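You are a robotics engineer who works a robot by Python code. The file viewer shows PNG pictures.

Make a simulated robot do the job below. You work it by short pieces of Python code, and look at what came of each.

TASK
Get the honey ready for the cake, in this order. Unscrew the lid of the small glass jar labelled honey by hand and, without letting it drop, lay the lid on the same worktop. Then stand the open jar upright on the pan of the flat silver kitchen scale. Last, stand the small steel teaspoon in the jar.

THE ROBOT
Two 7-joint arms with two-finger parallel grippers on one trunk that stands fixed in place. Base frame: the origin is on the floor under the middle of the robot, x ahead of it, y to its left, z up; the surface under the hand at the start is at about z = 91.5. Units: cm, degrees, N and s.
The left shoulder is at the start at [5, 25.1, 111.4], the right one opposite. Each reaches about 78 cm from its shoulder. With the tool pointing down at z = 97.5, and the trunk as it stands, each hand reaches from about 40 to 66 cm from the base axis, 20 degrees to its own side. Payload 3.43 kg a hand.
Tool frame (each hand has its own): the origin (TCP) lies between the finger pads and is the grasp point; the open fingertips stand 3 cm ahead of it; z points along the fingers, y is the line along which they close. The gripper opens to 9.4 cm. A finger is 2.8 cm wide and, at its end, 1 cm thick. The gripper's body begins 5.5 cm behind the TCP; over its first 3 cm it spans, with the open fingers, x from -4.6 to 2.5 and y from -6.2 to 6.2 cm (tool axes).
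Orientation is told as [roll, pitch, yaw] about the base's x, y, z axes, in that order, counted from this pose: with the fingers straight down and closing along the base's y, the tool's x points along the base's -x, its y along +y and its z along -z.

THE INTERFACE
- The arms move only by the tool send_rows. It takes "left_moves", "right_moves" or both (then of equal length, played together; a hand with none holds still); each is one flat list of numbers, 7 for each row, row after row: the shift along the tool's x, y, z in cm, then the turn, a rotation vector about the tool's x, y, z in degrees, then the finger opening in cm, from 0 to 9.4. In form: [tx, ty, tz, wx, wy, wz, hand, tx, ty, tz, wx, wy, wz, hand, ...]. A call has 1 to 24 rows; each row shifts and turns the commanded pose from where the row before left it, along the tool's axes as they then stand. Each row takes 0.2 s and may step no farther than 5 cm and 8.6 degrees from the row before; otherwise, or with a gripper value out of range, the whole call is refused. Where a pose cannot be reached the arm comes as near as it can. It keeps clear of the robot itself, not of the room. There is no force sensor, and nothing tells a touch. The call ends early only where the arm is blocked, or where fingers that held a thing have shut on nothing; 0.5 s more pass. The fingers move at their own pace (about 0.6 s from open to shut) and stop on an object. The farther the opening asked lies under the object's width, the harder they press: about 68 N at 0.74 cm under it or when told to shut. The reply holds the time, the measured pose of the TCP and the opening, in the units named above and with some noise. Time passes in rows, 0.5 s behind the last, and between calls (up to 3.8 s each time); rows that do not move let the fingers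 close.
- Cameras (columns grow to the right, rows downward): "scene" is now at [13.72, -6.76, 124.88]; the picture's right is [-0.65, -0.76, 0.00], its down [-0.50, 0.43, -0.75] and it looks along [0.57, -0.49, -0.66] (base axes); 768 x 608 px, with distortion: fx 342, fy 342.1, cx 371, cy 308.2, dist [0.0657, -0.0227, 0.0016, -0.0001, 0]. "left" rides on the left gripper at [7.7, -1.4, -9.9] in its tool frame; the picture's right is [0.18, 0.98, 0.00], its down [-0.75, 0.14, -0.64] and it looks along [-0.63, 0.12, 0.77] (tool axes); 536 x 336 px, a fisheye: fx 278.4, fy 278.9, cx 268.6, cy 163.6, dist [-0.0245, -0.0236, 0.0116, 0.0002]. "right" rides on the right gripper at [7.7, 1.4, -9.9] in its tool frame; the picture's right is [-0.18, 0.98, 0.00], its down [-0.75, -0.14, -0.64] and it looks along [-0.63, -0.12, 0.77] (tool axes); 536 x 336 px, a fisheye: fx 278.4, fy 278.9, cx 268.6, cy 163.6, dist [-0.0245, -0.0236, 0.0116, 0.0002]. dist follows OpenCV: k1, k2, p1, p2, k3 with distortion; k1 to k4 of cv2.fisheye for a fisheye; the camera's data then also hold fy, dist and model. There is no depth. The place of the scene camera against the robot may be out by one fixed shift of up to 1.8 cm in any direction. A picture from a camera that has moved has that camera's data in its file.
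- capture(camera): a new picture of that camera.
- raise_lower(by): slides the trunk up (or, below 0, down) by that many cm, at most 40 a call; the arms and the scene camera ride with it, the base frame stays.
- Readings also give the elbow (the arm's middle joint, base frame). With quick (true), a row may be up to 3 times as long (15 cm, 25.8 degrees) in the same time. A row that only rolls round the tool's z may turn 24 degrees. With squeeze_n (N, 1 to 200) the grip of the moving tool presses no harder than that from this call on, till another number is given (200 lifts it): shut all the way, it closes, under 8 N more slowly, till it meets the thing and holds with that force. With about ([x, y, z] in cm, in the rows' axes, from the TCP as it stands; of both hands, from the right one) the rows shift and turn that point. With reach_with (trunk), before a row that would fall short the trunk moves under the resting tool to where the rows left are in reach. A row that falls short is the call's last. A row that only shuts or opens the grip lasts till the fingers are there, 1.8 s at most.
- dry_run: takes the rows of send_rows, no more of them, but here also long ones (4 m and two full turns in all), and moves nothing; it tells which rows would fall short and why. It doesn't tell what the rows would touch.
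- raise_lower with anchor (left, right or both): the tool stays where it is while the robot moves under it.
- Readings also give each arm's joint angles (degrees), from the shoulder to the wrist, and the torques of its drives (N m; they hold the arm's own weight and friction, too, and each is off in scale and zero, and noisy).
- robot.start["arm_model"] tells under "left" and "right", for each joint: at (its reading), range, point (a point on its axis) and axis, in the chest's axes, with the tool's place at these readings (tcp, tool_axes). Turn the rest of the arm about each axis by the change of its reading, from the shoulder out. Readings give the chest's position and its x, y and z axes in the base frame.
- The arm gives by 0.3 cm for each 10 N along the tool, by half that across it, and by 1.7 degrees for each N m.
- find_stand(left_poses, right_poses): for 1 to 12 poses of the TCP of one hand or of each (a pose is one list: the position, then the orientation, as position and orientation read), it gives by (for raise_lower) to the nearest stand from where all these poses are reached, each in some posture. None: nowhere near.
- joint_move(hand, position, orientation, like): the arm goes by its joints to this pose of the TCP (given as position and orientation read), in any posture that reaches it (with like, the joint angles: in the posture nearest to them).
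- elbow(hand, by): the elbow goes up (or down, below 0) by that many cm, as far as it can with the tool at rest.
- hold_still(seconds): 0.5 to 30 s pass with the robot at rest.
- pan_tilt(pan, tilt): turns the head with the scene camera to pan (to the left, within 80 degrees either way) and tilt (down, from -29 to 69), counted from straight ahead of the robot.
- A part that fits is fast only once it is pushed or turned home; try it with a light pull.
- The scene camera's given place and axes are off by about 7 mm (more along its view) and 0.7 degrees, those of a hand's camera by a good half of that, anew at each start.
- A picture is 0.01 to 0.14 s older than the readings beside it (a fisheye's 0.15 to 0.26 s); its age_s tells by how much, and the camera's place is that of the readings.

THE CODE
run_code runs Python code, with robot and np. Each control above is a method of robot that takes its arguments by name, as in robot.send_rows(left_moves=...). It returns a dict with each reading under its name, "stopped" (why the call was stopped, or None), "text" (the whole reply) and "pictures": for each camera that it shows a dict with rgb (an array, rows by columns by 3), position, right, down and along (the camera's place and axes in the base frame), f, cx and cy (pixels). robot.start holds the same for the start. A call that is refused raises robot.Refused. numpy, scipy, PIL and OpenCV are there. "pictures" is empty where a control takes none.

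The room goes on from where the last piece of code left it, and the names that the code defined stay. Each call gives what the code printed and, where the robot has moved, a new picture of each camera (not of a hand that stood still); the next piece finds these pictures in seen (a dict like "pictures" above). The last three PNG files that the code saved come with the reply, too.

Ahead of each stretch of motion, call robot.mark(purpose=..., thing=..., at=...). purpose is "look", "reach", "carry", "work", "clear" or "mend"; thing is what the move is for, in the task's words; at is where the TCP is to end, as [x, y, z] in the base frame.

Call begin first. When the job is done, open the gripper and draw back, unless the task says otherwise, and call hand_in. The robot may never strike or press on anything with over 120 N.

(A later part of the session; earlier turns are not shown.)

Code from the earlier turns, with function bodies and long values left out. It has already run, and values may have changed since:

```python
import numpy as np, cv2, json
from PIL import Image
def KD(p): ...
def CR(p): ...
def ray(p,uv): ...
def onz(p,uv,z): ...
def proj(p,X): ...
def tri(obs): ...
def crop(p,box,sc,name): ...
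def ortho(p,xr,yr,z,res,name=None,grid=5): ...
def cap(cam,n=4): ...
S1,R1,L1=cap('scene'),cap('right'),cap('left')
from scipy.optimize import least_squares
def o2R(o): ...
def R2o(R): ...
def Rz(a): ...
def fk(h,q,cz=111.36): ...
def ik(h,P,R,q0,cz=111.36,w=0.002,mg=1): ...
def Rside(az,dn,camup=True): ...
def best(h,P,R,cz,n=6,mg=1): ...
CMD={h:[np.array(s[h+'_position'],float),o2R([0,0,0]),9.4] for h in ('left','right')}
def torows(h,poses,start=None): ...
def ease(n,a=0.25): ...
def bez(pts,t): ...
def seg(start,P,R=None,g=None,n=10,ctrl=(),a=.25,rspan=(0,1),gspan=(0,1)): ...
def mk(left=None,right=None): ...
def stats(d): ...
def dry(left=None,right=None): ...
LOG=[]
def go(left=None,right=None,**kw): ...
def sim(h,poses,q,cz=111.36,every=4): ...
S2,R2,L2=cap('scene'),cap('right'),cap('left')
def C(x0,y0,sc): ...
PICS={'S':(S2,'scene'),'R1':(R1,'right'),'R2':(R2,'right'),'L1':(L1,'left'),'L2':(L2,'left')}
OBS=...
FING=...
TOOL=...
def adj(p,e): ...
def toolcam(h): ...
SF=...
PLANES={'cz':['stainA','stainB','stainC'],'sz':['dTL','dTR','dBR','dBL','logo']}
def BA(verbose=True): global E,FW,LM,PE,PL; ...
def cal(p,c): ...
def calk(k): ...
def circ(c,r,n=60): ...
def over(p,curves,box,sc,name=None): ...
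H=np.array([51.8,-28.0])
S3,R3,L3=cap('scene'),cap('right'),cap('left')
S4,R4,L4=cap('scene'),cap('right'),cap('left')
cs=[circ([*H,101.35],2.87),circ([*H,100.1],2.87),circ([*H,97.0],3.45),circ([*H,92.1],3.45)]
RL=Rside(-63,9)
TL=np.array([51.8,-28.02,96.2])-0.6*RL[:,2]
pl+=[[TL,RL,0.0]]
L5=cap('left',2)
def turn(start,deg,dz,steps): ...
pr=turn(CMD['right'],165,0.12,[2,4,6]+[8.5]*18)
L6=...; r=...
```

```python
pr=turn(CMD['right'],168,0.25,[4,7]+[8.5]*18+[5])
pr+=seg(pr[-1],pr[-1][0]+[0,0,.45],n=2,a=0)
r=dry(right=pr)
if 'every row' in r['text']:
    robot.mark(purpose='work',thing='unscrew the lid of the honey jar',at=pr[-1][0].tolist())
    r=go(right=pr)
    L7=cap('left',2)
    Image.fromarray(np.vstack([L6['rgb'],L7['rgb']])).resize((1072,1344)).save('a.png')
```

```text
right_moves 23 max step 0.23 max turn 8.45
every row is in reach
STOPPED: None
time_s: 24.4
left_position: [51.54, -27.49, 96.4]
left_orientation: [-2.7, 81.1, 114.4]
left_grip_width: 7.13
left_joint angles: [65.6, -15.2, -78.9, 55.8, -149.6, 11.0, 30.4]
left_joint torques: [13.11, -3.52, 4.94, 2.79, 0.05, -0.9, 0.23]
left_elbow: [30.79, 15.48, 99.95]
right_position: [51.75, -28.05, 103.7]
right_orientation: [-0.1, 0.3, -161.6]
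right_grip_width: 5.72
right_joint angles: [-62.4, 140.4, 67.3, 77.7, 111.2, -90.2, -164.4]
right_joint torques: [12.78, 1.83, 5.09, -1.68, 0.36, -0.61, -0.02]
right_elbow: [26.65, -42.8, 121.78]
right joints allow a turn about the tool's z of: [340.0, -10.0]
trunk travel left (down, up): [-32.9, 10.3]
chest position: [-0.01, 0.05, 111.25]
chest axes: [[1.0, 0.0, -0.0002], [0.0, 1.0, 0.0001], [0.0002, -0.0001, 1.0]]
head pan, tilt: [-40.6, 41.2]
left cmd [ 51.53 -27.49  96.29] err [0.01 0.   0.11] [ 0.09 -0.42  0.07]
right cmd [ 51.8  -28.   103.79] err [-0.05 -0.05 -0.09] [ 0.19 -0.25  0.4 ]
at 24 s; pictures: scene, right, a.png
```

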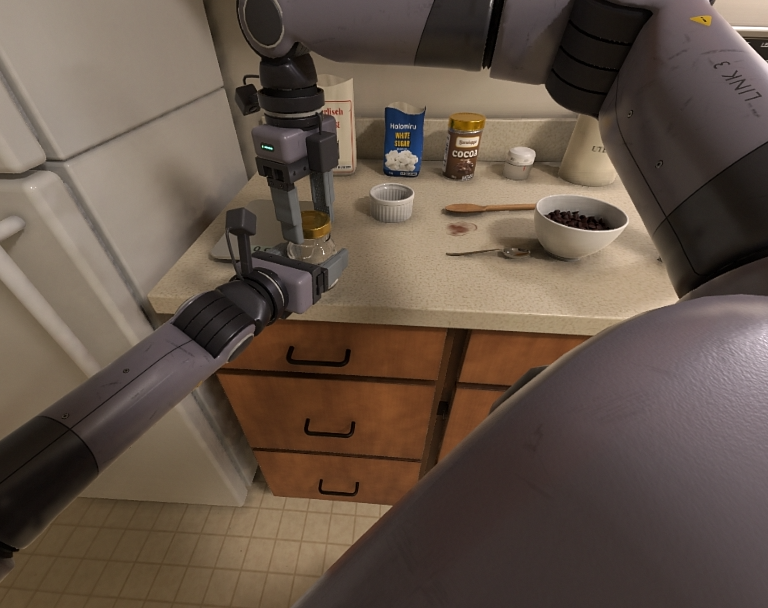

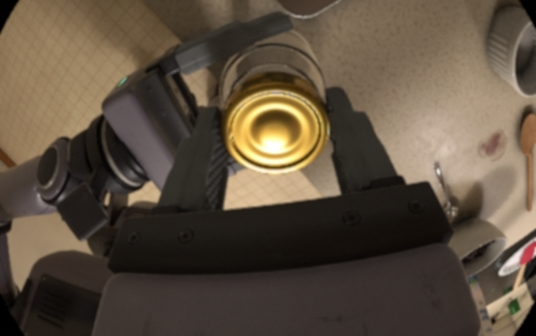

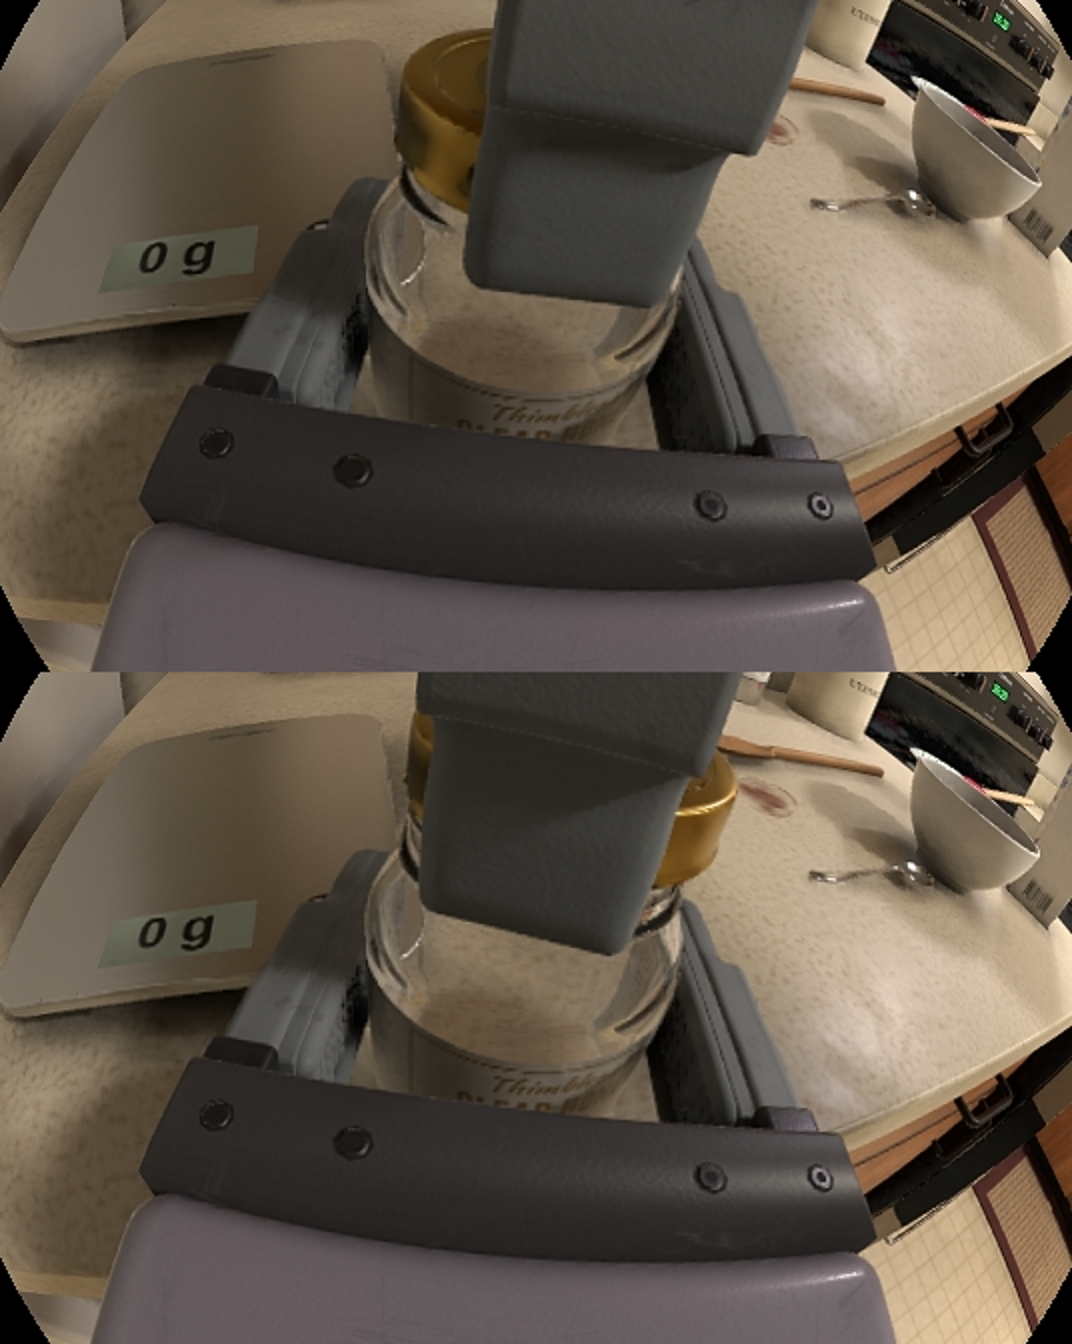

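```python
R7=cap('right',3)
qR7=np.array(LOG[-1]['right_joint angles'])
LP=np.array([49.5,-41.0]); SC=np.array([69.2,-30.9])
def Y(y): return o2R([0,0,y])
for camup,yl in ((True,170),(False,60)):
  for az,dn in ((10,25),(10,35),(-10,30)):
    Rj=Rside(az,dn,camup); Rs=Rside(12,dn,camup)
    ps=[[np.array([*H,106]),Y(198),0],[np.array([*LP,94.6]),Y(yl),0],[np.array([*LP,100]),Y(yl),0],
        [np.array([*H,96.3])-9*Rj[:,2],Rj,0],[np.array([*H,96.3])-.8*Rj[:,2],Rj,0],[np.array([*H,101])-.8*Rj[:,2],Rj,0],[np.array([*SC,101])-.8*Rs[:,2],Rs,0],[np.array([*SC,98])-.8*Rs[:,2],Rs,0]]
    pl=[[TL-18*RL[:,2],RL,9.4]]
    print('=====',camup,az,dn);dry(left=pl,right=ps)
    if az==10 and dn==35: sim('right',ps,qR7,every=1)
```

```text
===== True 10 25
left_moves 8 max step 18.0 max turn 0.0
right_moves 8 max step 17.65 max turn 67.68
every row is in reach
===== True 10 35
left_moves 8 max step 18.0 max turn 0.0
right_moves 8 max step 17.65 max turn 58.26
every row is in reach
0 [ 51.8 -28.  106. ] [ -61.  142.   68.   75.  112.  -93. -165.] err 0.0 0.0 elbow [ 26.73 -42.12 122.68]
1 [ 49.5 -41.   94.6] [ -66.  124.   58.   80.  105.  -81. -150.] err 0.0 0.0 elbow [ 22.01 -48.76 117.77]
2 [ 49.5 -41.  100. ] [ -61.  125.   59.   79.  107.  -88. -151.] err 0.0 0.0 elbow [ 21.62 -48.48 119.56]
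3 [ 44.54 -29.28 101.46] [ -64.   98.   65.  137.   47.  -53. -118.] err 0.0 0.0 elbow [ 10.9  -54.28 113.34]
4 [ 51.15 -28.11  96.76] [ -66.  113.   54.  123.   35.  -43. -105.] err 0.0 0.0 elbow [ 17.67 -51.76 115.73]
5 [ 51.15 -28.11 101.46] [ -58.  113.   56.  123.   47.  -45. -113.] err 0.0 0.0 elbow [ 16.72 -51.9  117.24]
6 [ 68.56 -31.04 101.46] [ -66.  139.   50.   74.   89.  -21. -149.] err 0.0 0.0 elbow [ 26.97 -43.45 119.74]
7 [ 68.56 -31.04  98.46] [ -66.  142.   42.   74.   86.  -14. -142.] err 0.0 0.0 elbow [ 27.72 -42.46 119.86]
===== True -10 30
left_moves 8 max step 18.0 max turn 0.0
right_moves 8 max step 17.69 max turn 60.0
every row is in reach
===== False 10 25
left_moves 8 max step 18.0 max turn 0.0
right_moves 8 max step 17.65 max turn 138.0
every row is in reach
===== False 10 35
left_moves 8 max step 18.0 max turn 0.0
right_moves 8 max step 17.65 max turn 138.0
every row is in reach
0 [ 51.8 -28.  106. ] [ -61.  142.   68.   75.  112.  -93. -165.] err 0.0 0.0 elbow [ 26.73 -42.12 122.68]
1 [ 49.5 -41.   94.6] [-61. 126.  49.  80. 110. -77. -42.] err 0.0 0.0 elbow [ 22.14 -48.16 119.39]
2 [ 49.5 -41.  100. ] [-56. 127.  51.  79. 112. -84. -42.] err 0.0 0.0 elbow [ 21.55 -47.89 121.19]
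3 [ 44.54 -29.28 101.46] [-62.  99.  63. 137.  47. -53.  62.] err 0.0 0.0 elbow [ 10.89 -54.27 113.49]
4 [ 51.15 -28.11  96.76] [-66. 113.  54. 123.  35. -43.  75.] err 0.0 0.0 elbow [ 17.66 -51.76 115.73]
5 [ 51.15 -28.11 101.46] [-58. 113.  56. 123.  47. -45.  67.] err 0.0 0.0 elbow [ 16.72 -51.9  117.24]
6 [ 68.56 -31.04 101.46] [-66. 139.  50.  74.  89. -21.  31.] err 0.0 0.0 elbow [ 26.97 -43.45 119.74]
7 [ 68.56 -31.04  98.46] [-66. 142.  42.  74.  86. -14.  38.] err 0.0 0.0 elbow [ 27.72 -42.46 119.86]
===== False -10 30
left_moves 8 max step 18.0 max turn 0.0
right_moves 8 max step 17.69 max turn 138.0
every row is in reach
at 24 s; pictures: scene
```

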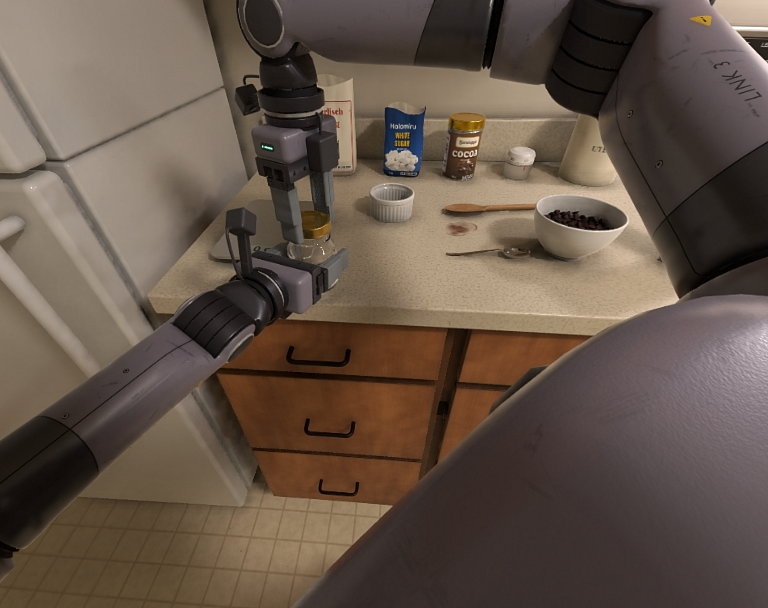

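```python
LP=np.array([49.5,-41.5]); PL_=np.array([*LP,94.6])
p0=CMD['right'][0].copy()
pr=[[p0+[0,0,.4],CMD['right'][1],0.],[p0+[0,0,1.2],CMD['right'][1],0.]]
pr+=seg(pr[-1],PL_+[0,0,.5],Y(170),n=13,ctrl=[p0+[0,0,4],[*LP,108],[*LP,102]],a=.25,rspan=(0,.8))
pr+=[[PL_+[0,0,.18],Y(170),0.],[PL_,Y(170),0.]]
print(np.array([p[0] for p in pr]))
r=dry(right=pr)
if 'every row' in r['text']:
    robot.mark(purpose='carry',thing='lid, onto the worktop',at=PL_.tolist())
    r=go(right=pr)
    S8,R8,L8=cap('scene'),cap('right'),cap('left')
    print(R8['position'])
    crop(S8,(280,170,460,300),8,'a.png')
```

```text
[[ 51.8  -28.   104.19]
 [ 51.8  -28.   104.99]
 [ 51.79 -28.08 105.33]
 [ 51.66 -28.83 106.01]
 [ 51.38 -30.47 106.51]
 [ 51.   -32.7  106.63]
 [ 50.62 -34.91 106.33]
 [ 50.26 -37.02 105.59]
 [ 49.95 -38.88 104.34]
 [ 49.71 -40.27 102.58]
 [ 49.57 -41.08 100.47]
 [ 49.51 -41.42  98.24]
 [ 49.5  -41.49  96.49]
 [ 49.5  -41.5   95.45]
 [ 49.5  -41.5   95.1 ]
 [ 49.5  -41.5   94.78]
 [ 49.5  -41.5   94.6 ]]
right_moves 17 max step 2.26 max turn 3.58
every row is in reach
STOPPED: None
time_s: 28.1
left_position: [51.67, -27.51, 96.45]
left_orientation: [-0.8, 81.0, 116.2]
left_grip_width: 7.13
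left_joint angles: [65.7, -15.3, -79.1, 55.5, -149.2, 10.8, 30.5]
left_joint torques: [12.77, -5.41, 5.12, 3.86, -0.19, -1.28, 0.11]
left_elbow: [30.99, 15.34, 99.91]
right_position: [49.47, -41.56, 94.43]
right_orientation: [0.1, -0.2, 170.2]
right_grip_width: 5.72
right_joint angles: [-58.1, 127.8, 43.8, 79.8, 112.9, -74.8, -153.5]
right_joint torques: [11.59, 4.27, 4.95, -2.14, 0.08, -0.01, 0.0]
right_elbow: [22.25, -47.59, 120.54]
right joints allow a turn about the tool's z of: [340.0, -20.0]
trunk travel left (down, up): [-32.9, 10.3]
chest position: [0.07, 0.04, 111.23]
chest axes: [[1.0, 0.0, -0.0002], [0.0, 1.0, 0.0001], [0.0002, -0.0001, 1.0]]
head pan, tilt: [-40.6, 41.2]
left cmd [ 51.53 -27.49  96.29] err [ 0.14 -0.02  0.16] [ 0.06 -0.11 -0.01]
right cmd [ 49.5 -41.5  94.6] err [-0.03 -0.06 -0.17] [-0.06  0.21  0.2 ]
[ 56.96 -44.12 104.48]
at 28 s; pictures: scene, right, a.png
```

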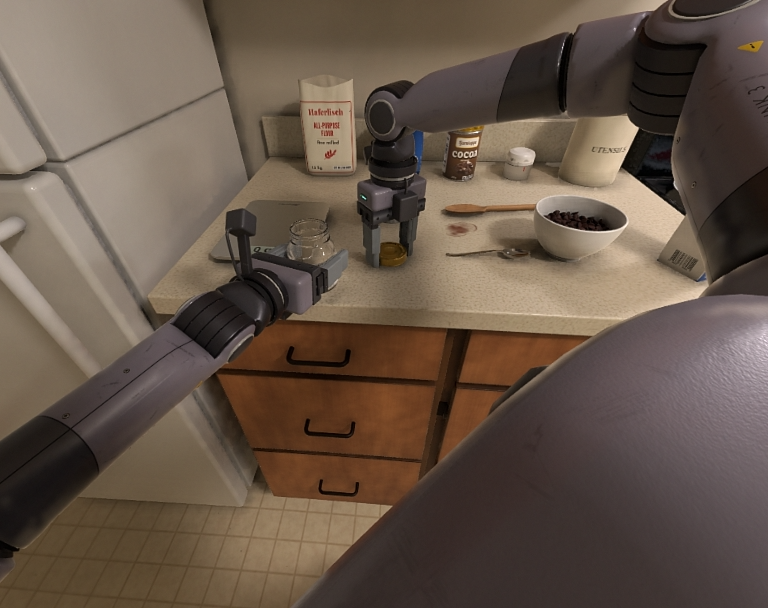

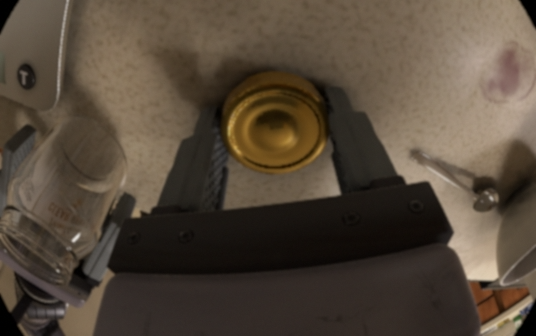

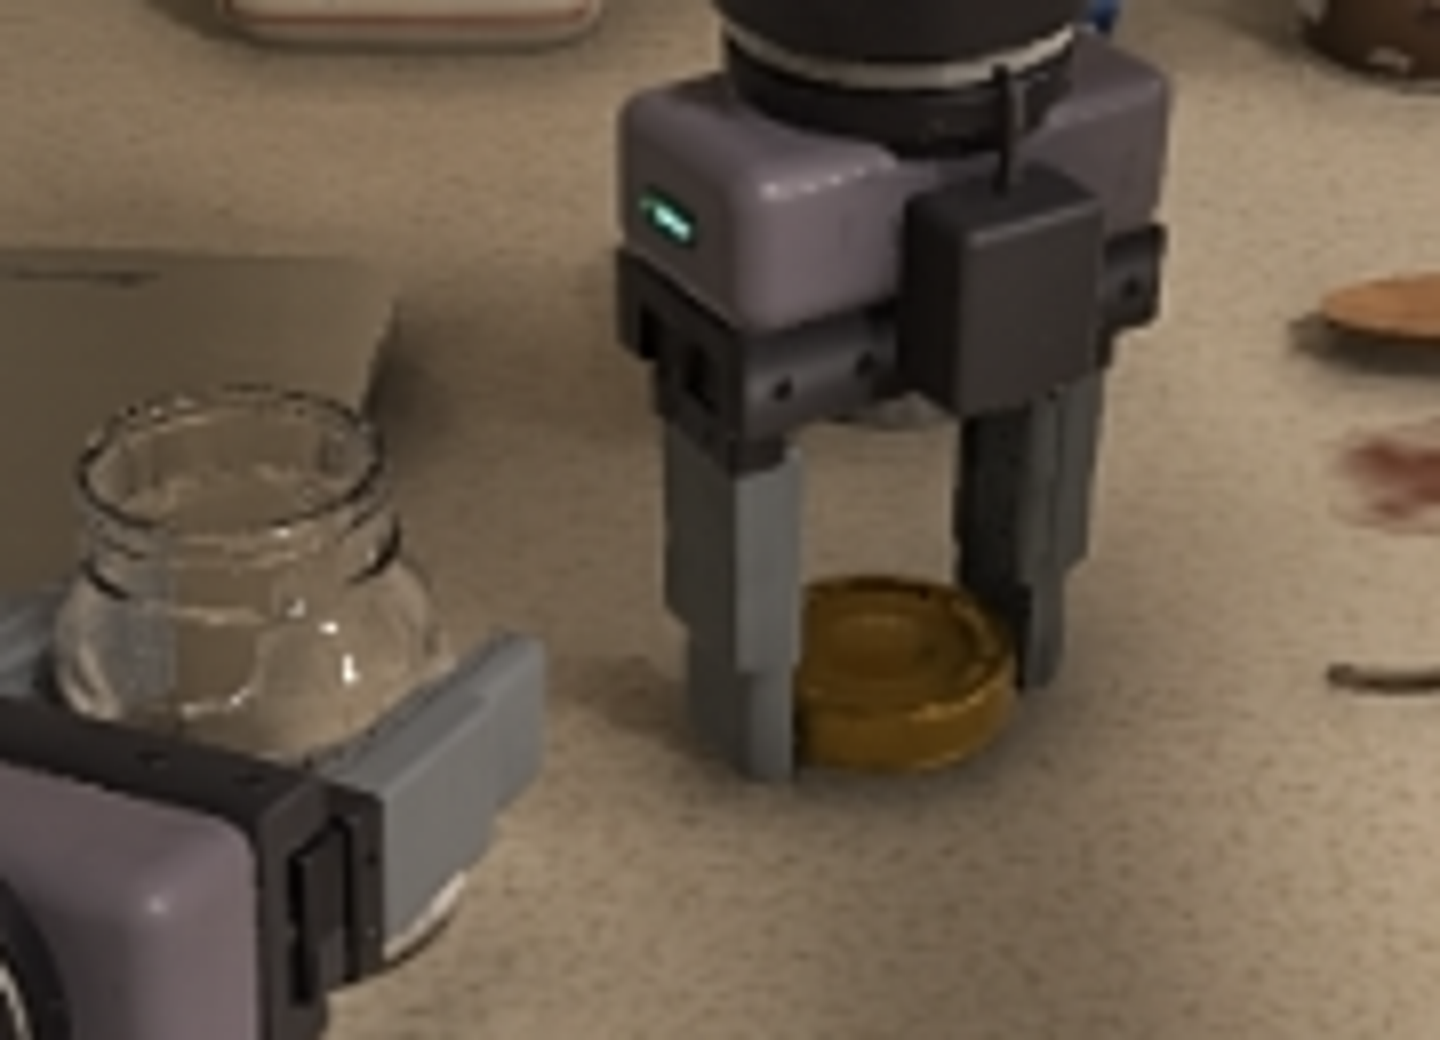

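```python
crop(L8,(180,0,480,200),5,'a.png')
crop(R8,(130,20,536,240),3.8,'b.png')
# worktop height from texture agreement between pictures
def hp(im):
    g=cv2.cvtColor(im,cv2.COLOR_RGB2GRAY).astype(np.float32); return cv2.GaussianBlur(g,(0,0),2.0)/cv2.GaussianBlur(g,(0,0),8)-1
def match(pa,pb,c,z=91.5,w=2.0,m=1.0,res=.05):
    A=hp(ortho(pa,(c[0]-w,c[0]+w),(c[1]-w,c[1]+w),z,res,grid=0));B=hp(ortho(pb,(c[0]-w-m,c[0]+w+m),(c[1]-w-m,c[1]+w+m),z,res,grid=0))
    M=cv2.matchTemplate(B,A,cv2.TM_CCOEFF_NORMED); i,j=np.unravel_index(M.argmax(),M.shape)
    return np.array([m-i*res,m-j*res]),M.max()
for c in [(57,-41),(56,-46),(54,-50),(58,-37),(50,-50),(47,-52)]:
    print(c,[ (n,*match(cal(R8,'right'),cal(p,h),c)) for n,p,h in (('R3',R3,'right'),('R4',R4,'right'),('R7',R7,'right'),('L2',L2,'left'),('L5',L5,'left'))])
```

```text
code24:6: RuntimeWarning: invalid value encountered in divide
  g=cv2.cvtColor(im,cv2.COLOR_RGB2GRAY).astype(np.float32); return cv2.GaussianBlur(g,(0,0),2.0)/cv2.GaussianBlur(g,(0,0),8)-1
(57, -41) [('R3', array([1., 1.]), np.float32(0.0)), ('R4', array([1., 1.]), np.float32(0.0)), ('R7', array([1., 1.]), np.float32(0.0)), ('L2', array([1., 1.]), np.float32(0.0)), ('L5', array([1., 1.]), np.float32(0.0))]
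(56, -46) [('R3', array([1., 1.]), np.float32(0.0)), ('R4', array([1., 1.]), np.float32(0.0)), ('R7', array([1., 1.]), np.float32(0.0)), ('L2', array([1., 1.]), np.float32(0.0)), ('L5', array([1., 1.]), np.float32(0.0))]
(54, -50) [('R3', array([1., 1.]), np.float32(0.0)), ('R4', array([1., 1.]), np.float32(0.0)), ('R7', array([1., 1.]), np.float32(0.0)), ('L2', array([1., 1.]), np.float32(0.0)), ('L5', array([1., 1.]), np.float32(0.0))]
(58, -37) [('R3', array([1., 1.]), np.float32(0.0)), ('R4', array([ 1. , -0.3]), np.float32(0.19365487)), ('R7', array([1., 1.]), np.float32(0.0)), ('L2', array([ 1.  , -0.85]), np.float32(0.1516293)), ('L5', array([-1.  , -0.25]), np.float32(0.12433831))]
(50, -50) [('R3', array([-0.3 , -0.15]), np.float32(0.80612713)), ('R4', array([-0.75, -0.25]), np.float32(0.21954142)), ('R7', array([-0.15,  0.1 ]), np.float32(0.5967352)), ('L2', array([ 0.15, -0.75]), np.float32(0.4934389)), ('L5', array([-1. , -0.5]), np.float32(0.19633825))]
(47, -52) [('R3', array([ 0.9, -1. ]), np.float32(0.258624)), ('R4', array([0.7 , 0.65]), np.float32(0.21542862)), ('R7', array([-0.2,  0. ]), np.float32(0.3472425)), ('L2', array([-0.15, -0.7 ]), np.float32(0.18461303)), ('L5', array([-1., -1.]), np.float32(0.11669242))]
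at 28 s; pictures: a.png, b.png
```

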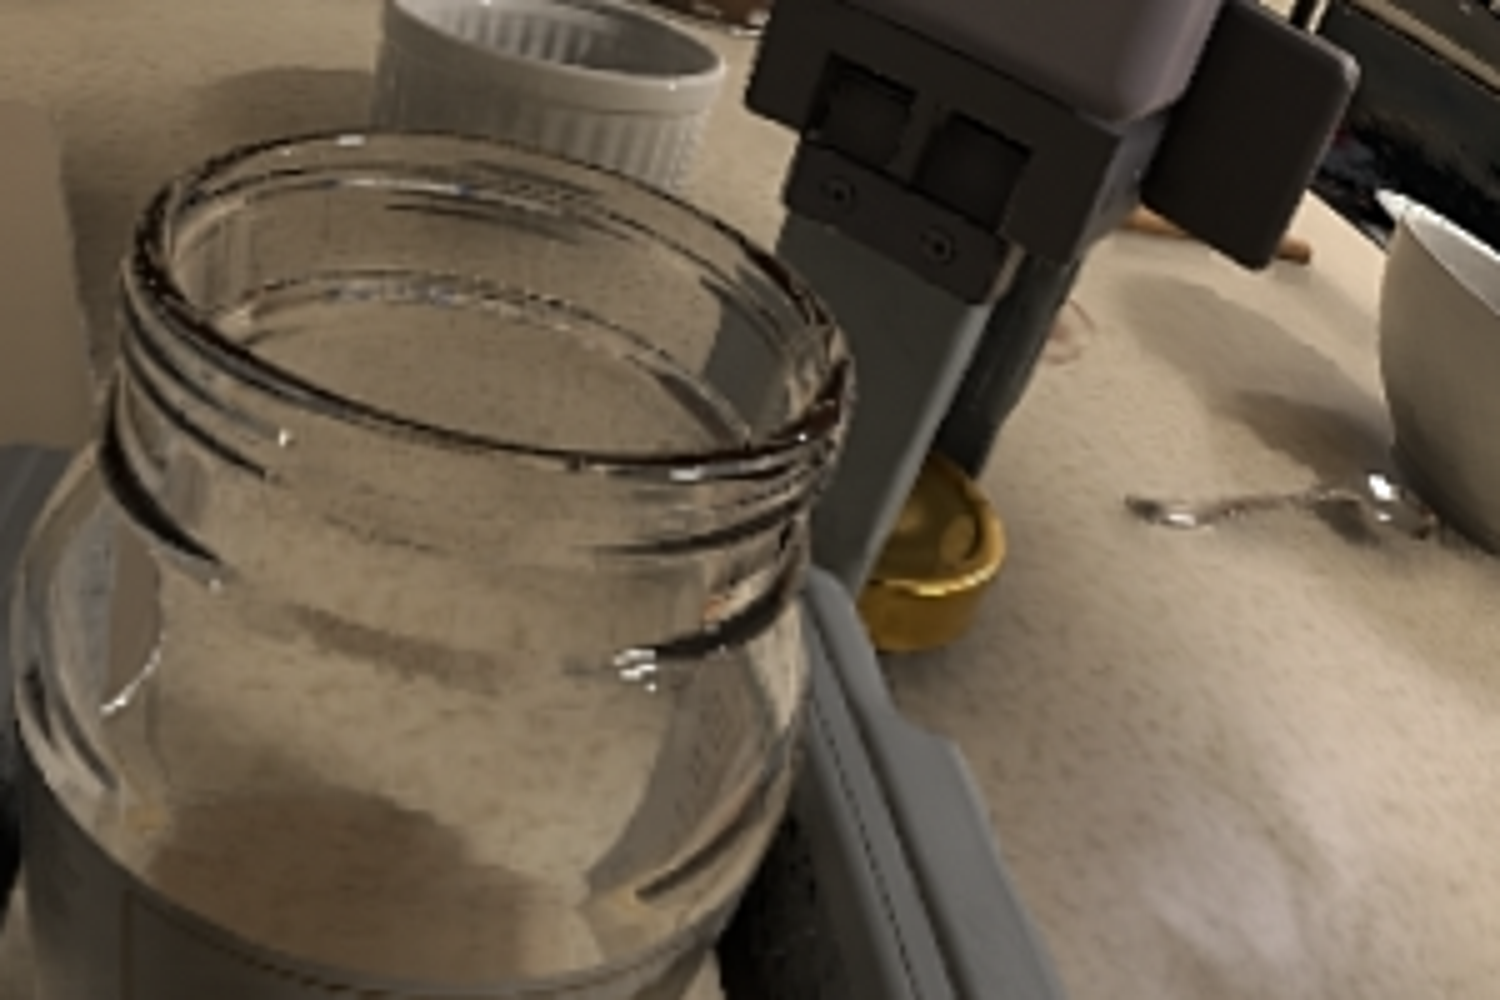

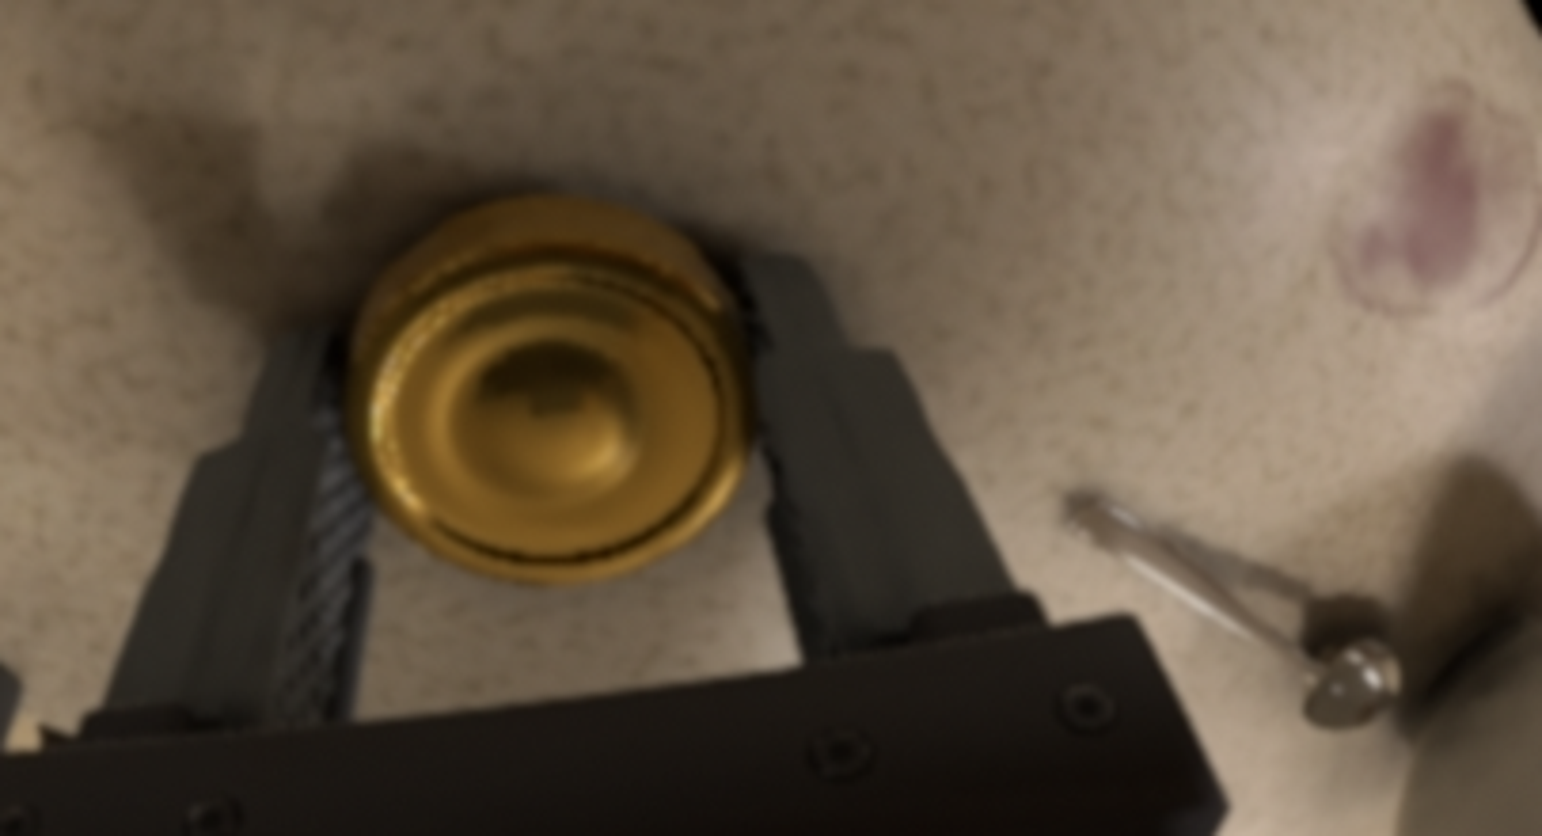

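```python
import warnings; warnings.filterwarnings('ignore')
PICS.update({'R3':(R3,'right'),'R4':(R4,'right'),'R7':(R7,'right'),'R8':(R8,'right'),'L8':(L8,'left')})
PICS['S']=(dict(S2,rgb=S1['rgb']),'scene')
XR,YR,RES=(28,72),(-68,-10),.05
def camray(p,uv):
    K,D=KD(p); u=np.array(uv,float).reshape(-1,1,2)
    n=(cv2.fisheye.undistortPoints(u,K,D) if p['model']=='fisheye' else cv2.undistortPoints(u,K,D)).reshape(-1,2)
    return np.c_[n,np.ones(len(n))]
ORT={}
def prep(k):
    p,c=PICS[k]; q=adj(p,E[c]+PE.get(k,0)); im=ortho(q,XR,YR,91.5,RES,grid=0); h=np.nan_to_num(hp(im),nan=1); f=im.astype(float)
    ok=(np.abs(h)<.13)&(f[...,0]>60)&(f[...,0]-f[...,2]>15)
    ORT[k]=(q,h,ok)
def pairs(keys,new=None):
    out=[];w=26;m=12
    for a in range(len(keys)):
      for b in range(a+1,len(keys)):
        ka,kb=keys[a],keys[b]
        if new and ka not in new and kb not in new: continue
        (qa,ha,oa),(qb,hb,ob)=ORT[ka],ORT[kb]; A=[];B=[]
        for i in range(w+m,ha.shape[0]-w-m,45):
          for j in range(w+m,ha.shape[1]-w-m,45):
            if oa[i-w:i+w,j-w:j+w].mean()<.995 or ob[i-w:i+w,j-w:j+w].mean()<.995: continue
            M=cv2.matchTemplate(hb[i-w-m:i+w+m,j-w-m:j+w+m],ha[i-w:i+w,j-w:j+w],cv2.TM_CCOEFF_NORMED); u,v=np.unravel_index(M.argmax(),M.shape)
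            if M.max()<.6 or min(u,v)==0 or max(u,v)==2*m: continue
            M2=M.copy();M2[max(0,u-5):u+6,max(0,v-5):v+6]=0
            if M2.max()>M.max()-.25: continue
            du=.5*(M[u-1,v]-M[u+1,v])/(M[u-1,v]-2*M[u,v]+M[u+1,v]);dv=.5*(M[u,v-1]-M[u,v+1])/(M[u,v-1]-2*M[u,v]+M[u,v+1])
            A.append([XR[1]-i*RES,YR[1]-j*RES,91.5]);B.append([XR[1]-(i+u+du-m)*RES,YR[1]-(j+v+dv-m)*RES,91.5])
        if len(A)>=3:
            out.append((ka,kb,camray(qa,proj(qa,A)),camray(qb,proj(qb,B)))); print(ka,kb,len(A),np.median(np.array(B)-A,0)[:2],end='; ')
    return out
for k in PICS: prep(k)
TEX=pairs([k for k in PICS if k not in('R1',)])
r8=C(130,20,3.8)
OBS['stainA']['R8']=r8(1378,250); OBS['tare']['R8']=(26,76); OBS['tare']['R4']=(343.5,5.5); del OBS['stainC']['R1']
def BA2():
    global E,LM,PE,FW,PL
    names=list(OBS); pk=list(PICS); X0=[LM[n] if n in LM else tri([(PICS[k][0],uv) for k,uv in OBS[n].items()])[0] for n in names]
    per={k:[(i,OBS[n][k],1.5 if n in('wtip','sptip','cornT','tare','stainA','stainB','stainC') else .6) for i,n in enumerate(names) if k in OBS[n]] for k in pk}
    def un(x):
        E={'scene':x[0:6],'right':x[6:12],'left':x[12:18]}; FW=x[18:21]; PL={'cz':x[21],'sz':x[22]}
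        PE={k:x[23+6*i:29+6*i] for i,k in enumerate(pk)}; o=23+6*len(pk)
        return E,FW,PL,PE,{n:x[o+3*i:o+3*i+3] for i,n in enumerate(names)}
    def f(x,pr=False):
        E,FW,PL,PE,LM=un(x); r=[]; XX=np.array(list(LM.values()))
        cams={k:adj(p,E[c]+PE[k]) for k,(p,c) in PICS.items()}
        for k,l in per.items():
            if l: r+=list(((proj(cams[k],XX[[a[0] for a in l]])-[a[1] for a in l])/np.array([a[2] for a in l])[:,None]).ravel())
        tc={c:adj(toolcam(c),E[c]) for c in ('left','right')}
        for k,g,sy,sx,uv in FING: r+=list(proj(tc[PICS[k][1]],[sx*FW[0],sy*(g/2+FW[2]),FW[1]])[0]-uv)
        for k,t,fn,uv,sg in SF:
            P,R=TOOL[t]; r+=list((proj(cams[k],P+R@np.array(fn(FW[0],FW[1])))[0]-uv)/sg)
        def hit(k,d):
            d=d@CR(cams[k]).T;o=cams[k]['position'];return (o+d*((PL['cz']-o[2])/d[:,2:3]))[:,:2]
        tx=np.concatenate([(hit(a,A)-hit(b,B)).ravel() for a,b,A,B in TEX]); r+=list(tx/.07)
        if pr: print('\ntex med',np.median(np.abs(tx)))
        r+=list(E['scene']/[1.2,1.2,1.4,.6,.6,.6])+list(E['right']/[.25,.25,.35,.35,.35,.35])+list(E['left']/[.25,.25,.35,.35,.35,.35])
        for k in pk: r+=list(PE[k]/[.09,.09,.09,.12,.12,.12])
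        r+=[(FW[0]-1.3)/.2,(FW[1]-3)/.05,FW[2]/.1]
        for k,ns in PLANES.items(): r+=[(LM[n][2]-PL[k])/.03 for n in ns]
        return np.array(r)
    x0=np.r_[E['scene'],E['right'],E['left'],FW,PL['cz'],PL['sz'],np.ravel([PE.get(k,np.zeros(6)) for k in pk]),np.ravel(X0)]
    res=least_squares(f,x0,loss='soft_l1',f_scale=1.5,max_nfev=25); E,FW,PL,PE,LM=un(res.x); f(res.x,True)
    sd=np.sqrt(np.diag(np.linalg.pinv(res.jac.T@res.jac))); print(E,FW,PL,'sd',sd[21:23]); print(PE); print(LM)
BA2()
print('fingertip z in R8', (calk('R8')['position']+CR(calk('R8'))@CR(adj(toolcam('right'),E['right'])).T@(np.array([0,0,FW[1]])-adj(toolcam('right'),E['right'])['position'])))
```

```text
S R2 23 [ 0.06 -0.02]; S L1 92 [ 0.21 -0.03]; S L2 91 [ 0.07 -0.05]; S R3 11 [-0.03 -0.03]; S R4 26 [0.02 0.14]; S R7 22 [0.06 0.11]; S R8 4 [ 0.15 -0.34]; S L8 32 [-0.1  -0.15]; R2 L1 19 [0.09 0.02]; R2 L2 22 [-0.03 -0.24]; R2 R3 28 [-0.13  0.1 ]; R2 R4 4 [-0.05  0.47]; R2 R7 11 [0.   0.34]; R2 R8 6 [0.17 0.26]; R2 L8 14 [-0.21 -0.17]; L1 L2 74 [-0.16 -0.02]; L1 R3 8 [-0.18  0.  ]; L1 R4 21 [-0.29  0.26]; L1 R7 25 [-0.23  0.24]; L1 R8 5 [-0.13 -0.26]; L1 L8 24 [-0.27 -0.14]; L2 R3 10 [-0.19  0.19]; L2 R4 28 [-0.12  0.17]; L2 R7 36 [-0.06  0.25]; L2 R8 7 [ 0.02 -0.27]; L2 L8 23 [-0.05  0.24]; R3 R4 4 [0.09 0.37]; R3 R7 11 [0.12 0.23]; R3 R8 8 [0.29 0.16]; R3 L8 3 [-0.06 -0.17]; R4 R7 19 [ 0.03 -0.06]; R7 R8 8 [ 0.11 -0.11]; R8 L8 3 [-0.44 -0.45]; 
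tex med 0.0104647193435774
{'scene': array([ 0.05,  0.67,  0.2 , -0.34, -0.12,  0.15]), 'right': array([-0.33,  0.22, -0.47, -0.27,  0.15, -0.19]), 'left': array([ 0.43,  0.04,  0.16,  0.16, -0.07,  0.37])} [1.35 2.97 0.07] {'cz': np.float64(91.41264126185172), 'sz': np.float64(93.24503584120228)} sd [0.07 0.11]
{'S': array([ 0.  ,  0.  ,  0.  , -0.01, -0.  ,  0.01]), 'R1': array([-0.01, -0.02, -0.  ,  0.03, -0.  , -0.  ]), 'R2': array([-0.02, -0.  ,  0.09, -0.04, -0.04,  0.04]), 'L1': array([-0.02,  0.06,  0.04,  0.02,  0.07, -0.08]), 'L2': array([ 0.11,  0.16,  0.03, -0.14, -0.17,  0.25]), 'R3': array([ 0.04, -0.02,  0.03,  0.01,  0.01, -0.02]), 'R4': array([-0.02,  0.02, -0.1 , -0.02,  0.1 ,  0.03]), 'R7': array([ 0.06,  0.  , -0.01, -0.  , -0.01, -0.01]), 'R8': array([-0.  ,  0.12, -0.12, -0.03,  0.01,  0.  ]), 'L8': array([-0.1 ,  0.02,  0.02,  0.02,  0.02, -0.  ])}
{'lid': array([ 43.92, -43.81, 101.21]), 'stainA': array([ 47.61, -56.54,  91.42]), 'stainB': array([ 49.45, -58.32,  91.41]), 'stainC': array([ 46.33, -61.54,  91.41]), 'star': array([ 41.39, -41.25,  93.77]), 'ram': array([ 61.35, -52.94,  95.95]), 'tare': array([ 59.37, -28.96,  93.29]), 'dTL': array([ 66.29, -23.83,  93.25]), 'dTR': array([ 62.04, -28.06,  93.25]), 'dBR': array([ 60.3 , -26.36,  93.24]), 'dBL': array([ 64.48, -22.09,  93.24]), 'logo': array([ 75.81, -37.47,  93.24]), 'cornT': array([66.24, -7.38, 90.89]), 'cornB': array([65.54, -7.32, 87.98]), 'h1R': array([ 46.4 , -29.38,  79.08]), 'h2R': array([ 46.27, -29.23,  55.89]), 'h2L': array([ 52.94, -22.05,  56.64]), 'wtip': array([ 54.71, -61.74,  92.56]), 'sptip': array([ 34.05, -59.45,  92.44])}
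fingertip z in R8 [ 49.57 -41.42  91.74]
at 28 s; pictures: none, as the robot has not moved
```

```python
PL_=np.array([*LP,94.33])
robot.mark(purpose='carry',thing='lid, onto the worktop',at=PL_.tolist())
r=go(right=seg(CMD['right'],PL_,n=2,a=0))
R9=cap('right');S9=cap('scene');print(R9['position'])
def rel(pa,rgb):
    # motion of a hand camera between two pictures, from the worktop's speckle
    ORT['A']=None
    for k,p in (('A',pa),('B',dict(pa,rgb=rgb))):
        im=ortho(p,XR,YR,91.5,RES,grid=0); h=np.nan_to_num(hp(im),nan=1); f=im.astype(float)
        ORT[k]=(p,h,(np.abs(h)<.13)&(f[...,0]>60)&(f[...,0]-f[...,2]>15))
    _,_,A,B=pairs(['A','B'])[0]
    def hit(q,d):
        d=d@CR(q).T;o=q['position'];return (o+d*((91.44-o[2])/d[:,2:3]))[:,:2]
    e=least_squares(lambda e:np.r_[(hit(pa,A)-hit(adj(pa,e),B)).ravel()/.02,e[3:]/.3],np.zeros(6),loss='soft_l1').x
    return adj(pa,e)
def tipof(q,h='right'):
    t=adj(toolcam(h),E[h]); return q['position']+CR(q)@CR(t).T@(np.array([0,0,3.])-t['position'])
q9=rel(calk('R8'),R9['rgb']); print('\ntip moved',tipof(q9)-tipof(calk('R8')),tipof(q9))
```

```text
STOPPED: None
time_s: 28.7
left_position: [51.66, -27.49, 96.49]
left_orientation: [-0.9, 81.0, 116.1]
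left_grip_width: 7.13
left_joint angles: [65.7, -15.3, -79.1, 55.5, -149.2, 10.8, 30.5]
left_joint torques: [12.79, -4.66, 5.18, 3.4, -0.17, -1.37, 0.14]
left_elbow: [30.99, 15.34, 99.91]
right_position: [49.52, -41.35, 94.48]
right_orientation: [0.0, 0.0, 170.4]
right_grip_width: 5.72
right_joint angles: [-58.1, 127.7, 43.7, 80.1, 112.8, -74.6, -153.3]
right_joint torques: [9.35, 3.2, 3.22, -1.61, -0.15, -0.08, 0.12]
right_elbow: [22.01, -47.67, 120.47]
right joints allow a turn about the tool's z of: [340.0, -20.0]
trunk travel left (down, up): [-32.9, 10.3]
chest position: [0.06, 0.07, 111.24]
chest axes: [[1.0, 0.0, 0.0], [0.0, 1.0, -0.0003], [0.0, 0.0003, 1.0]]
head pan, tilt: [-40.6, 41.2]
left cmd [ 51.53 -27.49  96.29] err [0.13 0.   0.2 ] [ 0.06 -0.13 -0.01]
right cmd [ 49.5  -41.5   94.33] err [0.02 0.15 0.15] [0.  0.  0.4]
[ 56.88 -44.02 104.51]
A B 26 [-0.12 -0.12]; 
tip moved [-0.01  0.04 -0.21] [ 49.57 -41.38  91.5 ]
at 29 s; pictures: scene
```

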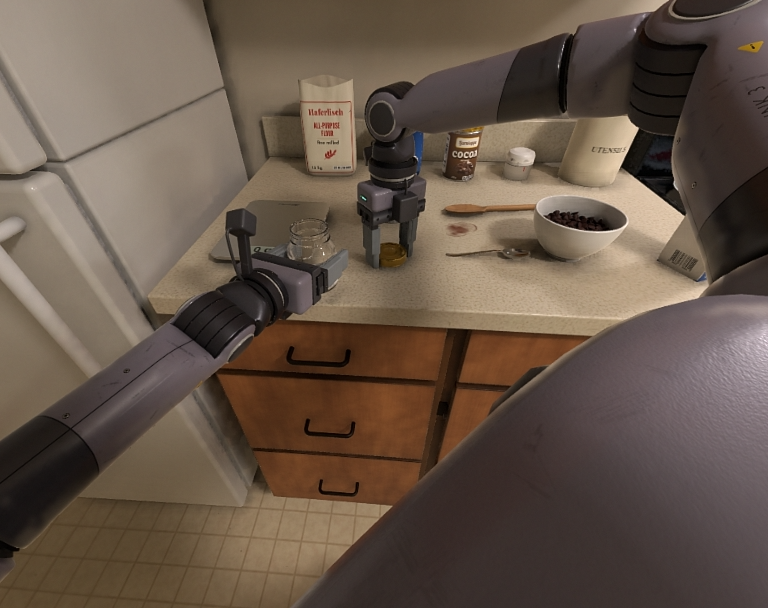

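```python
def handpts(g):
    pts=[]
    def box(x,y,z):
        X,Y_,Z=np.meshgrid(*[np.linspace(a,b,max(2,int((b-a)/.7)+1)) for a,b in (x,y,z)]); pts.append(np.c_[X.ravel(),Y_.ravel(),Z.ravel()])
    box((-1.4,1.4),(g/2,g/2+1.4),(-5.5,3));box((-1.4,1.4),(-g/2-1.4,-g/2),(-5.5,3));box((-2.5,2.5),(-6.2,6.2),(-10,-5.5));box((-4.6,-2.5),(-2,2),(-11,-5.5));box((6.8,11),(-3.5,3.5),(-13.6,-9.2));box((-3.6,3.6),(-3.6,3.6),(-23,-10))
    return np.vstack(pts)
def clear(poses,cyls):
    out=[]
    for c,rad,top in cyls:
        m=[]
        for p,R,g in poses:
            X=handpts(g)@R.T+p; dr=np.linalg.norm(X[:,:2]-c,axis=1)-rad; dz=X[:,2]-top
            m.append(np.where((dr<0)&(dz<0),np.maximum(dr,dz),np.hypot(np.maximum(dr,0),np.maximum(dz,0))).min())
        out.append((round(min(m),2),int(np.argmin(m))))
    print('clearances',out,'lowest z',min((handpts(g)@R.T+p)[:,2].min() for p,R,g in poses).round(2))
TL2=TL-[0,0,.15]
pl=[[TL2,RL,0.],[TL2,RL,7.6],[TL2,RL,8.6],[TL2,RL,9.4],[TL2,RL,9.4]]
pr=[[PL_+[0,0,.08],Y(170),g] for g in (0.,5.9,6.4,7.2,7.6)]
robot.mark(purpose='clear',thing='lid and honey jar',at=PL_.tolist())
r=go(left=pl,right=pr)
LB=np.array([49.,-8.,101.])
pl=seg(CMD['left'],LB,Rside(-55,3),n=12,ctrl=[TL2-11*RL[:,2]],a=.35,rspan=(.3,1))
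pr=seg(CMD['right'],[*LP,99.5],n=6,g=8.4,a=.4)
clear(pl,[(H,3.57,98.6),(H,2.7,101.2)])
if r['left_grip_width']>9 and r['right_grip_width']>7 and 'every row' in dry(left=pl,right=pr)['text']:
    robot.mark(purpose='clear',thing='honey jar and lid',at=LB.tolist())
    r=go(left=pl,right=pr)
```

```text
STOPPED: None
time_s: 31.5
left_position: [51.58, -27.41, 96.16]
left_orientation: [-1.4, 81.1, 115.6]
left_grip_width: 9.39
left_joint angles: [65.4, -15.3, -79.1, 55.3, -149.4, 10.6, 30.3]
left_joint torques: [11.17, -4.23, 4.58, 3.86, -0.2, -0.94, 0.07]
left_elbow: [30.76, 15.28, 100.21]
right_position: [49.57, -41.4, 94.48]
right_orientation: [0.0, 0.0, 170.2]
right_grip_width: 7.67
right_joint angles: [-58.2, 127.8, 43.8, 79.8, 112.9, -74.6, -153.5]
right_joint torques: [9.65, 3.5, 3.51, -1.37, 0.15, 0.09, 0.05]
right_elbow: [22.09, -47.86, 120.63]
left joints allow a turn about the tool's z of: [220.0, -20.0]
right joints allow a turn about the tool's z of: [340.0, -20.0]
trunk travel left (down, up): [-32.9, 10.3]
chest position: [0.03, 0.07, 111.24]
chest axes: [[1.0, 0.0, 0.0004], [0.0, 1.0, -0.0003], [-0.0004, 0.0003, 1.0]]
head pan, tilt: [-40.6, 41.2]
left cmd [ 51.53 -27.49  96.14] err [0.05 0.08 0.02] [ 0.01 -0.24 -0.02]
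right cmd [ 49.5  -41.5   94.41] err [0.07 0.1  0.07] [0.  0.  0.2]
clearances [(np.float64(1.03), 2), (np.float64(1.9), 2)] lowest z 92.51
left_moves 12 max step 2.65 max turn 1.83
right_moves 12 max step 1.39 max turn 0.0
every row is in reach
STOPPED: None
time_s: 34.4
left_position: [49.01, -8.1, 101.16]
left_orientation: [-5.7, 86.8, 119.0]
left_grip_width: 9.39
left_joint angles: [42.4, 14.1, -53.0, 105.3, -152.8, 30.7, 16.6]
left_joint torques: [9.13, -3.02, 3.97, 3.95, -0.17, -1.14, 0.02]
left_elbow: [25.53, 30.68, 90.72]
right_position: [49.42, -41.37, 99.47]
right_orientation: [0.0, -0.1, 170.2]
right_grip_width: 8.25
right_joint angles: [-52.9, 128.4, 44.9, 78.4, 114.7, -81.4, -154.2]
right_joint torques: [10.82, 4.55, 4.69, -1.86, 0.03, 0.06, 0.04]
right_elbow: [21.47, -47.76, 122.11]
left joints allow a turn about the tool's z of: [210.0, -80.0]
right joints allow a turn about the tool's z of: [340.0, -20.0]
trunk travel left (down, up): [-32.9, 10.3]
chest position: [0.06, 0.05, 111.22]
chest axes: [[1.0, 0.0, 0.0], [0.0, 1.0, 0.0], [0.0, 0.0, 1.0]]
head pan, tilt: [-40.6, 41.2]
left cmd [ 49.  -8. 101.] err [ 0.01 -0.1   0.16] [ 0.33 -0.16 -0.31]
right cmd [ 49.5 -41.5  99.5] err [-0.08  0.13 -0.03] [0.02 0.1  0.2 ]
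at 34 s; pictures: scene, right, left
```

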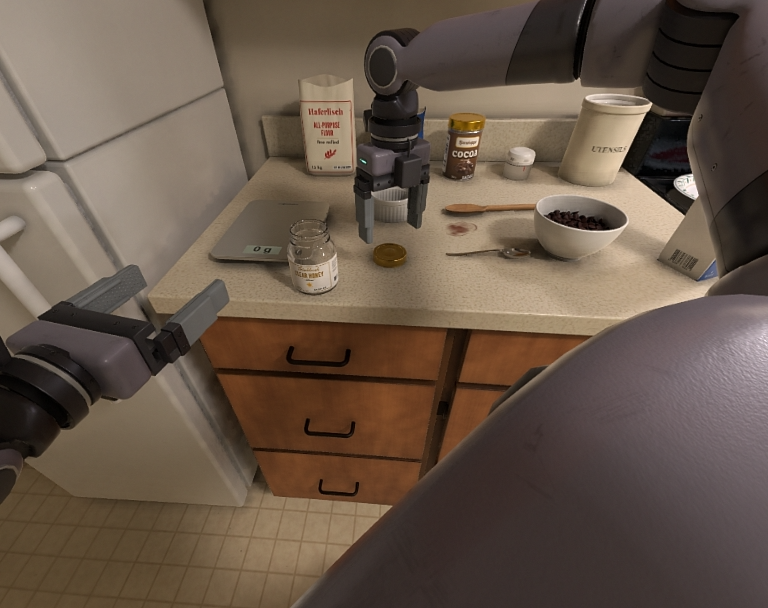

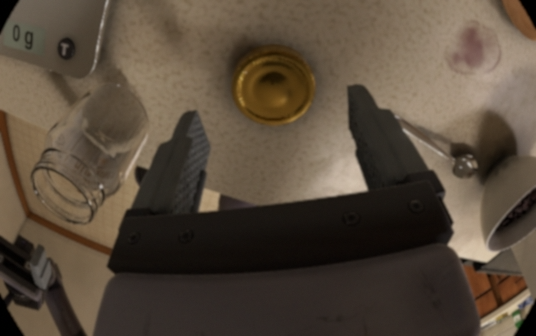

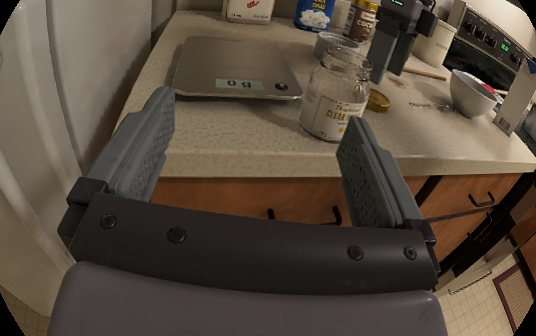

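```python
S10,R10,L10=cap('scene'),cap('right'),cap('left')
print(S10['position'],S10['along'],S2['position'])
def jar(c,z0=91.44): return [circ([*c,z0+9.7],2.6),circ([*c,z0+5.7],3.55),circ([*c,z0+.1],3.1)]
def Scal(p): return dict(calk('S'),rgb=p['rgb'])
def shift(a,b,box):
    g=lambda p:cv2.cvtColor(p['rgb'][box[1]:box[3],box[0]:box[2]],cv2.COLOR_RGB2GRAY).astype(np.float32)
    return cv2.phaseCorrelate(g(a),g(b),cv2.createHanningWindow(g(a).shape[::-1],cv2.CV_32F))
print(shift(S1,S10,(250,300,450,450)),shift(S1,S10,(260,60,350,180)))
Image.fromarray(np.hstack([over(Scal(S10),jar(H),(275,205,355,305),7),over(cal(L10,'left'),jar(H),(290,42,380,142),7)])).save('a.png')
ortho(calk('S'),(52,86),(-48,-14),93.24,0.04,'b.png')
over(cal(R10,'right'),jar(H),(0,50,200,250),4,'c.png')
RJ=Rside(20,28); TJ=np.array([51.85,-27.98,95.6])-.8*RJ[:,2]
pr=seg(CMD['right'],TJ,RJ,g=9.4,n=20,ctrl=[[42,-42,101.5],TJ-14*RJ[:,2],TJ-10*RJ[:,2],TJ-6*RJ[:,2]],rspan=(0,.72),gspan=(0,.3),a=.3)
clear(pr,[(H,3.57,98.6),(H,2.7,101.2),(LP,2.9,92.8),([31,-64],7,100),([14,-77],6,113)])
dry(right=pr); q=sim('right',pr,np.array(r['right_joint angles']),every=3)
```

```text
[ 13.73  -6.76 124.89] [ 0.57 -0.49 -0.66] [ 13.72  -6.76 124.88]
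((-0.1190200248419302, -0.23319516659776696), 0.9045960440953572) ((0.01223448182449971, -0.13772593527782107), 0.9509746746663694)
clearances [(np.float64(1.13), 18), (np.float64(1.65), 19), (np.float64(3.96), 0), (np.float64(13.92), 5), (np.float64(30.81), 8)] lowest z 93.33
right_moves 20 max step 1.72 max turn 6.77
every row is in reach
2 [ 48.26 -41.47  99.84] [ -49.  123.   44.   86.  111.  -78. -153.] err 0.0 0.0 elbow [ 19.04 -49.29 121.73]
5 [ 44.85 -40.03 100.78] [ -39.  108.   44.  107.   98.  -72. -149.] err 0.0 0.0 elbow [ 12.63 -53.06 118.46]
8 [ 42.4  -35.67 101.29] [ -36.   93.   46.  127.   81.  -63. -145.] err 0.0 0.0 elbow [  7.78 -54.77 112.84]
11 [ 44.25 -31.34  99.93] [ -42.   91.   40.  134.   55.  -41. -136.] err 0.0 0.0 elbow [  7.34 -54.84 111.69]
14 [ 48.22 -29.32  97.66] [ -56.  102.   42.  127.   28.  -28. -111.] err 0.0 0.0 elbow [ 12.05 -53.94 114.36]
17 [ 50.71 -28.39  96.24] [ -64.  108.   47.  122.   21.  -27. -102.] err 0.0 0.0 elbow [ 15.28 -52.88 114.94]
19 [ 51.19 -28.22  95.98] [ -65.  110.   47.  121.   20.  -27. -101.] err 0.0 0.0 elbow [ 15.86 -52.66 114.95]
at 34 s; pictures: scene, a.png, b.png, c.png
```

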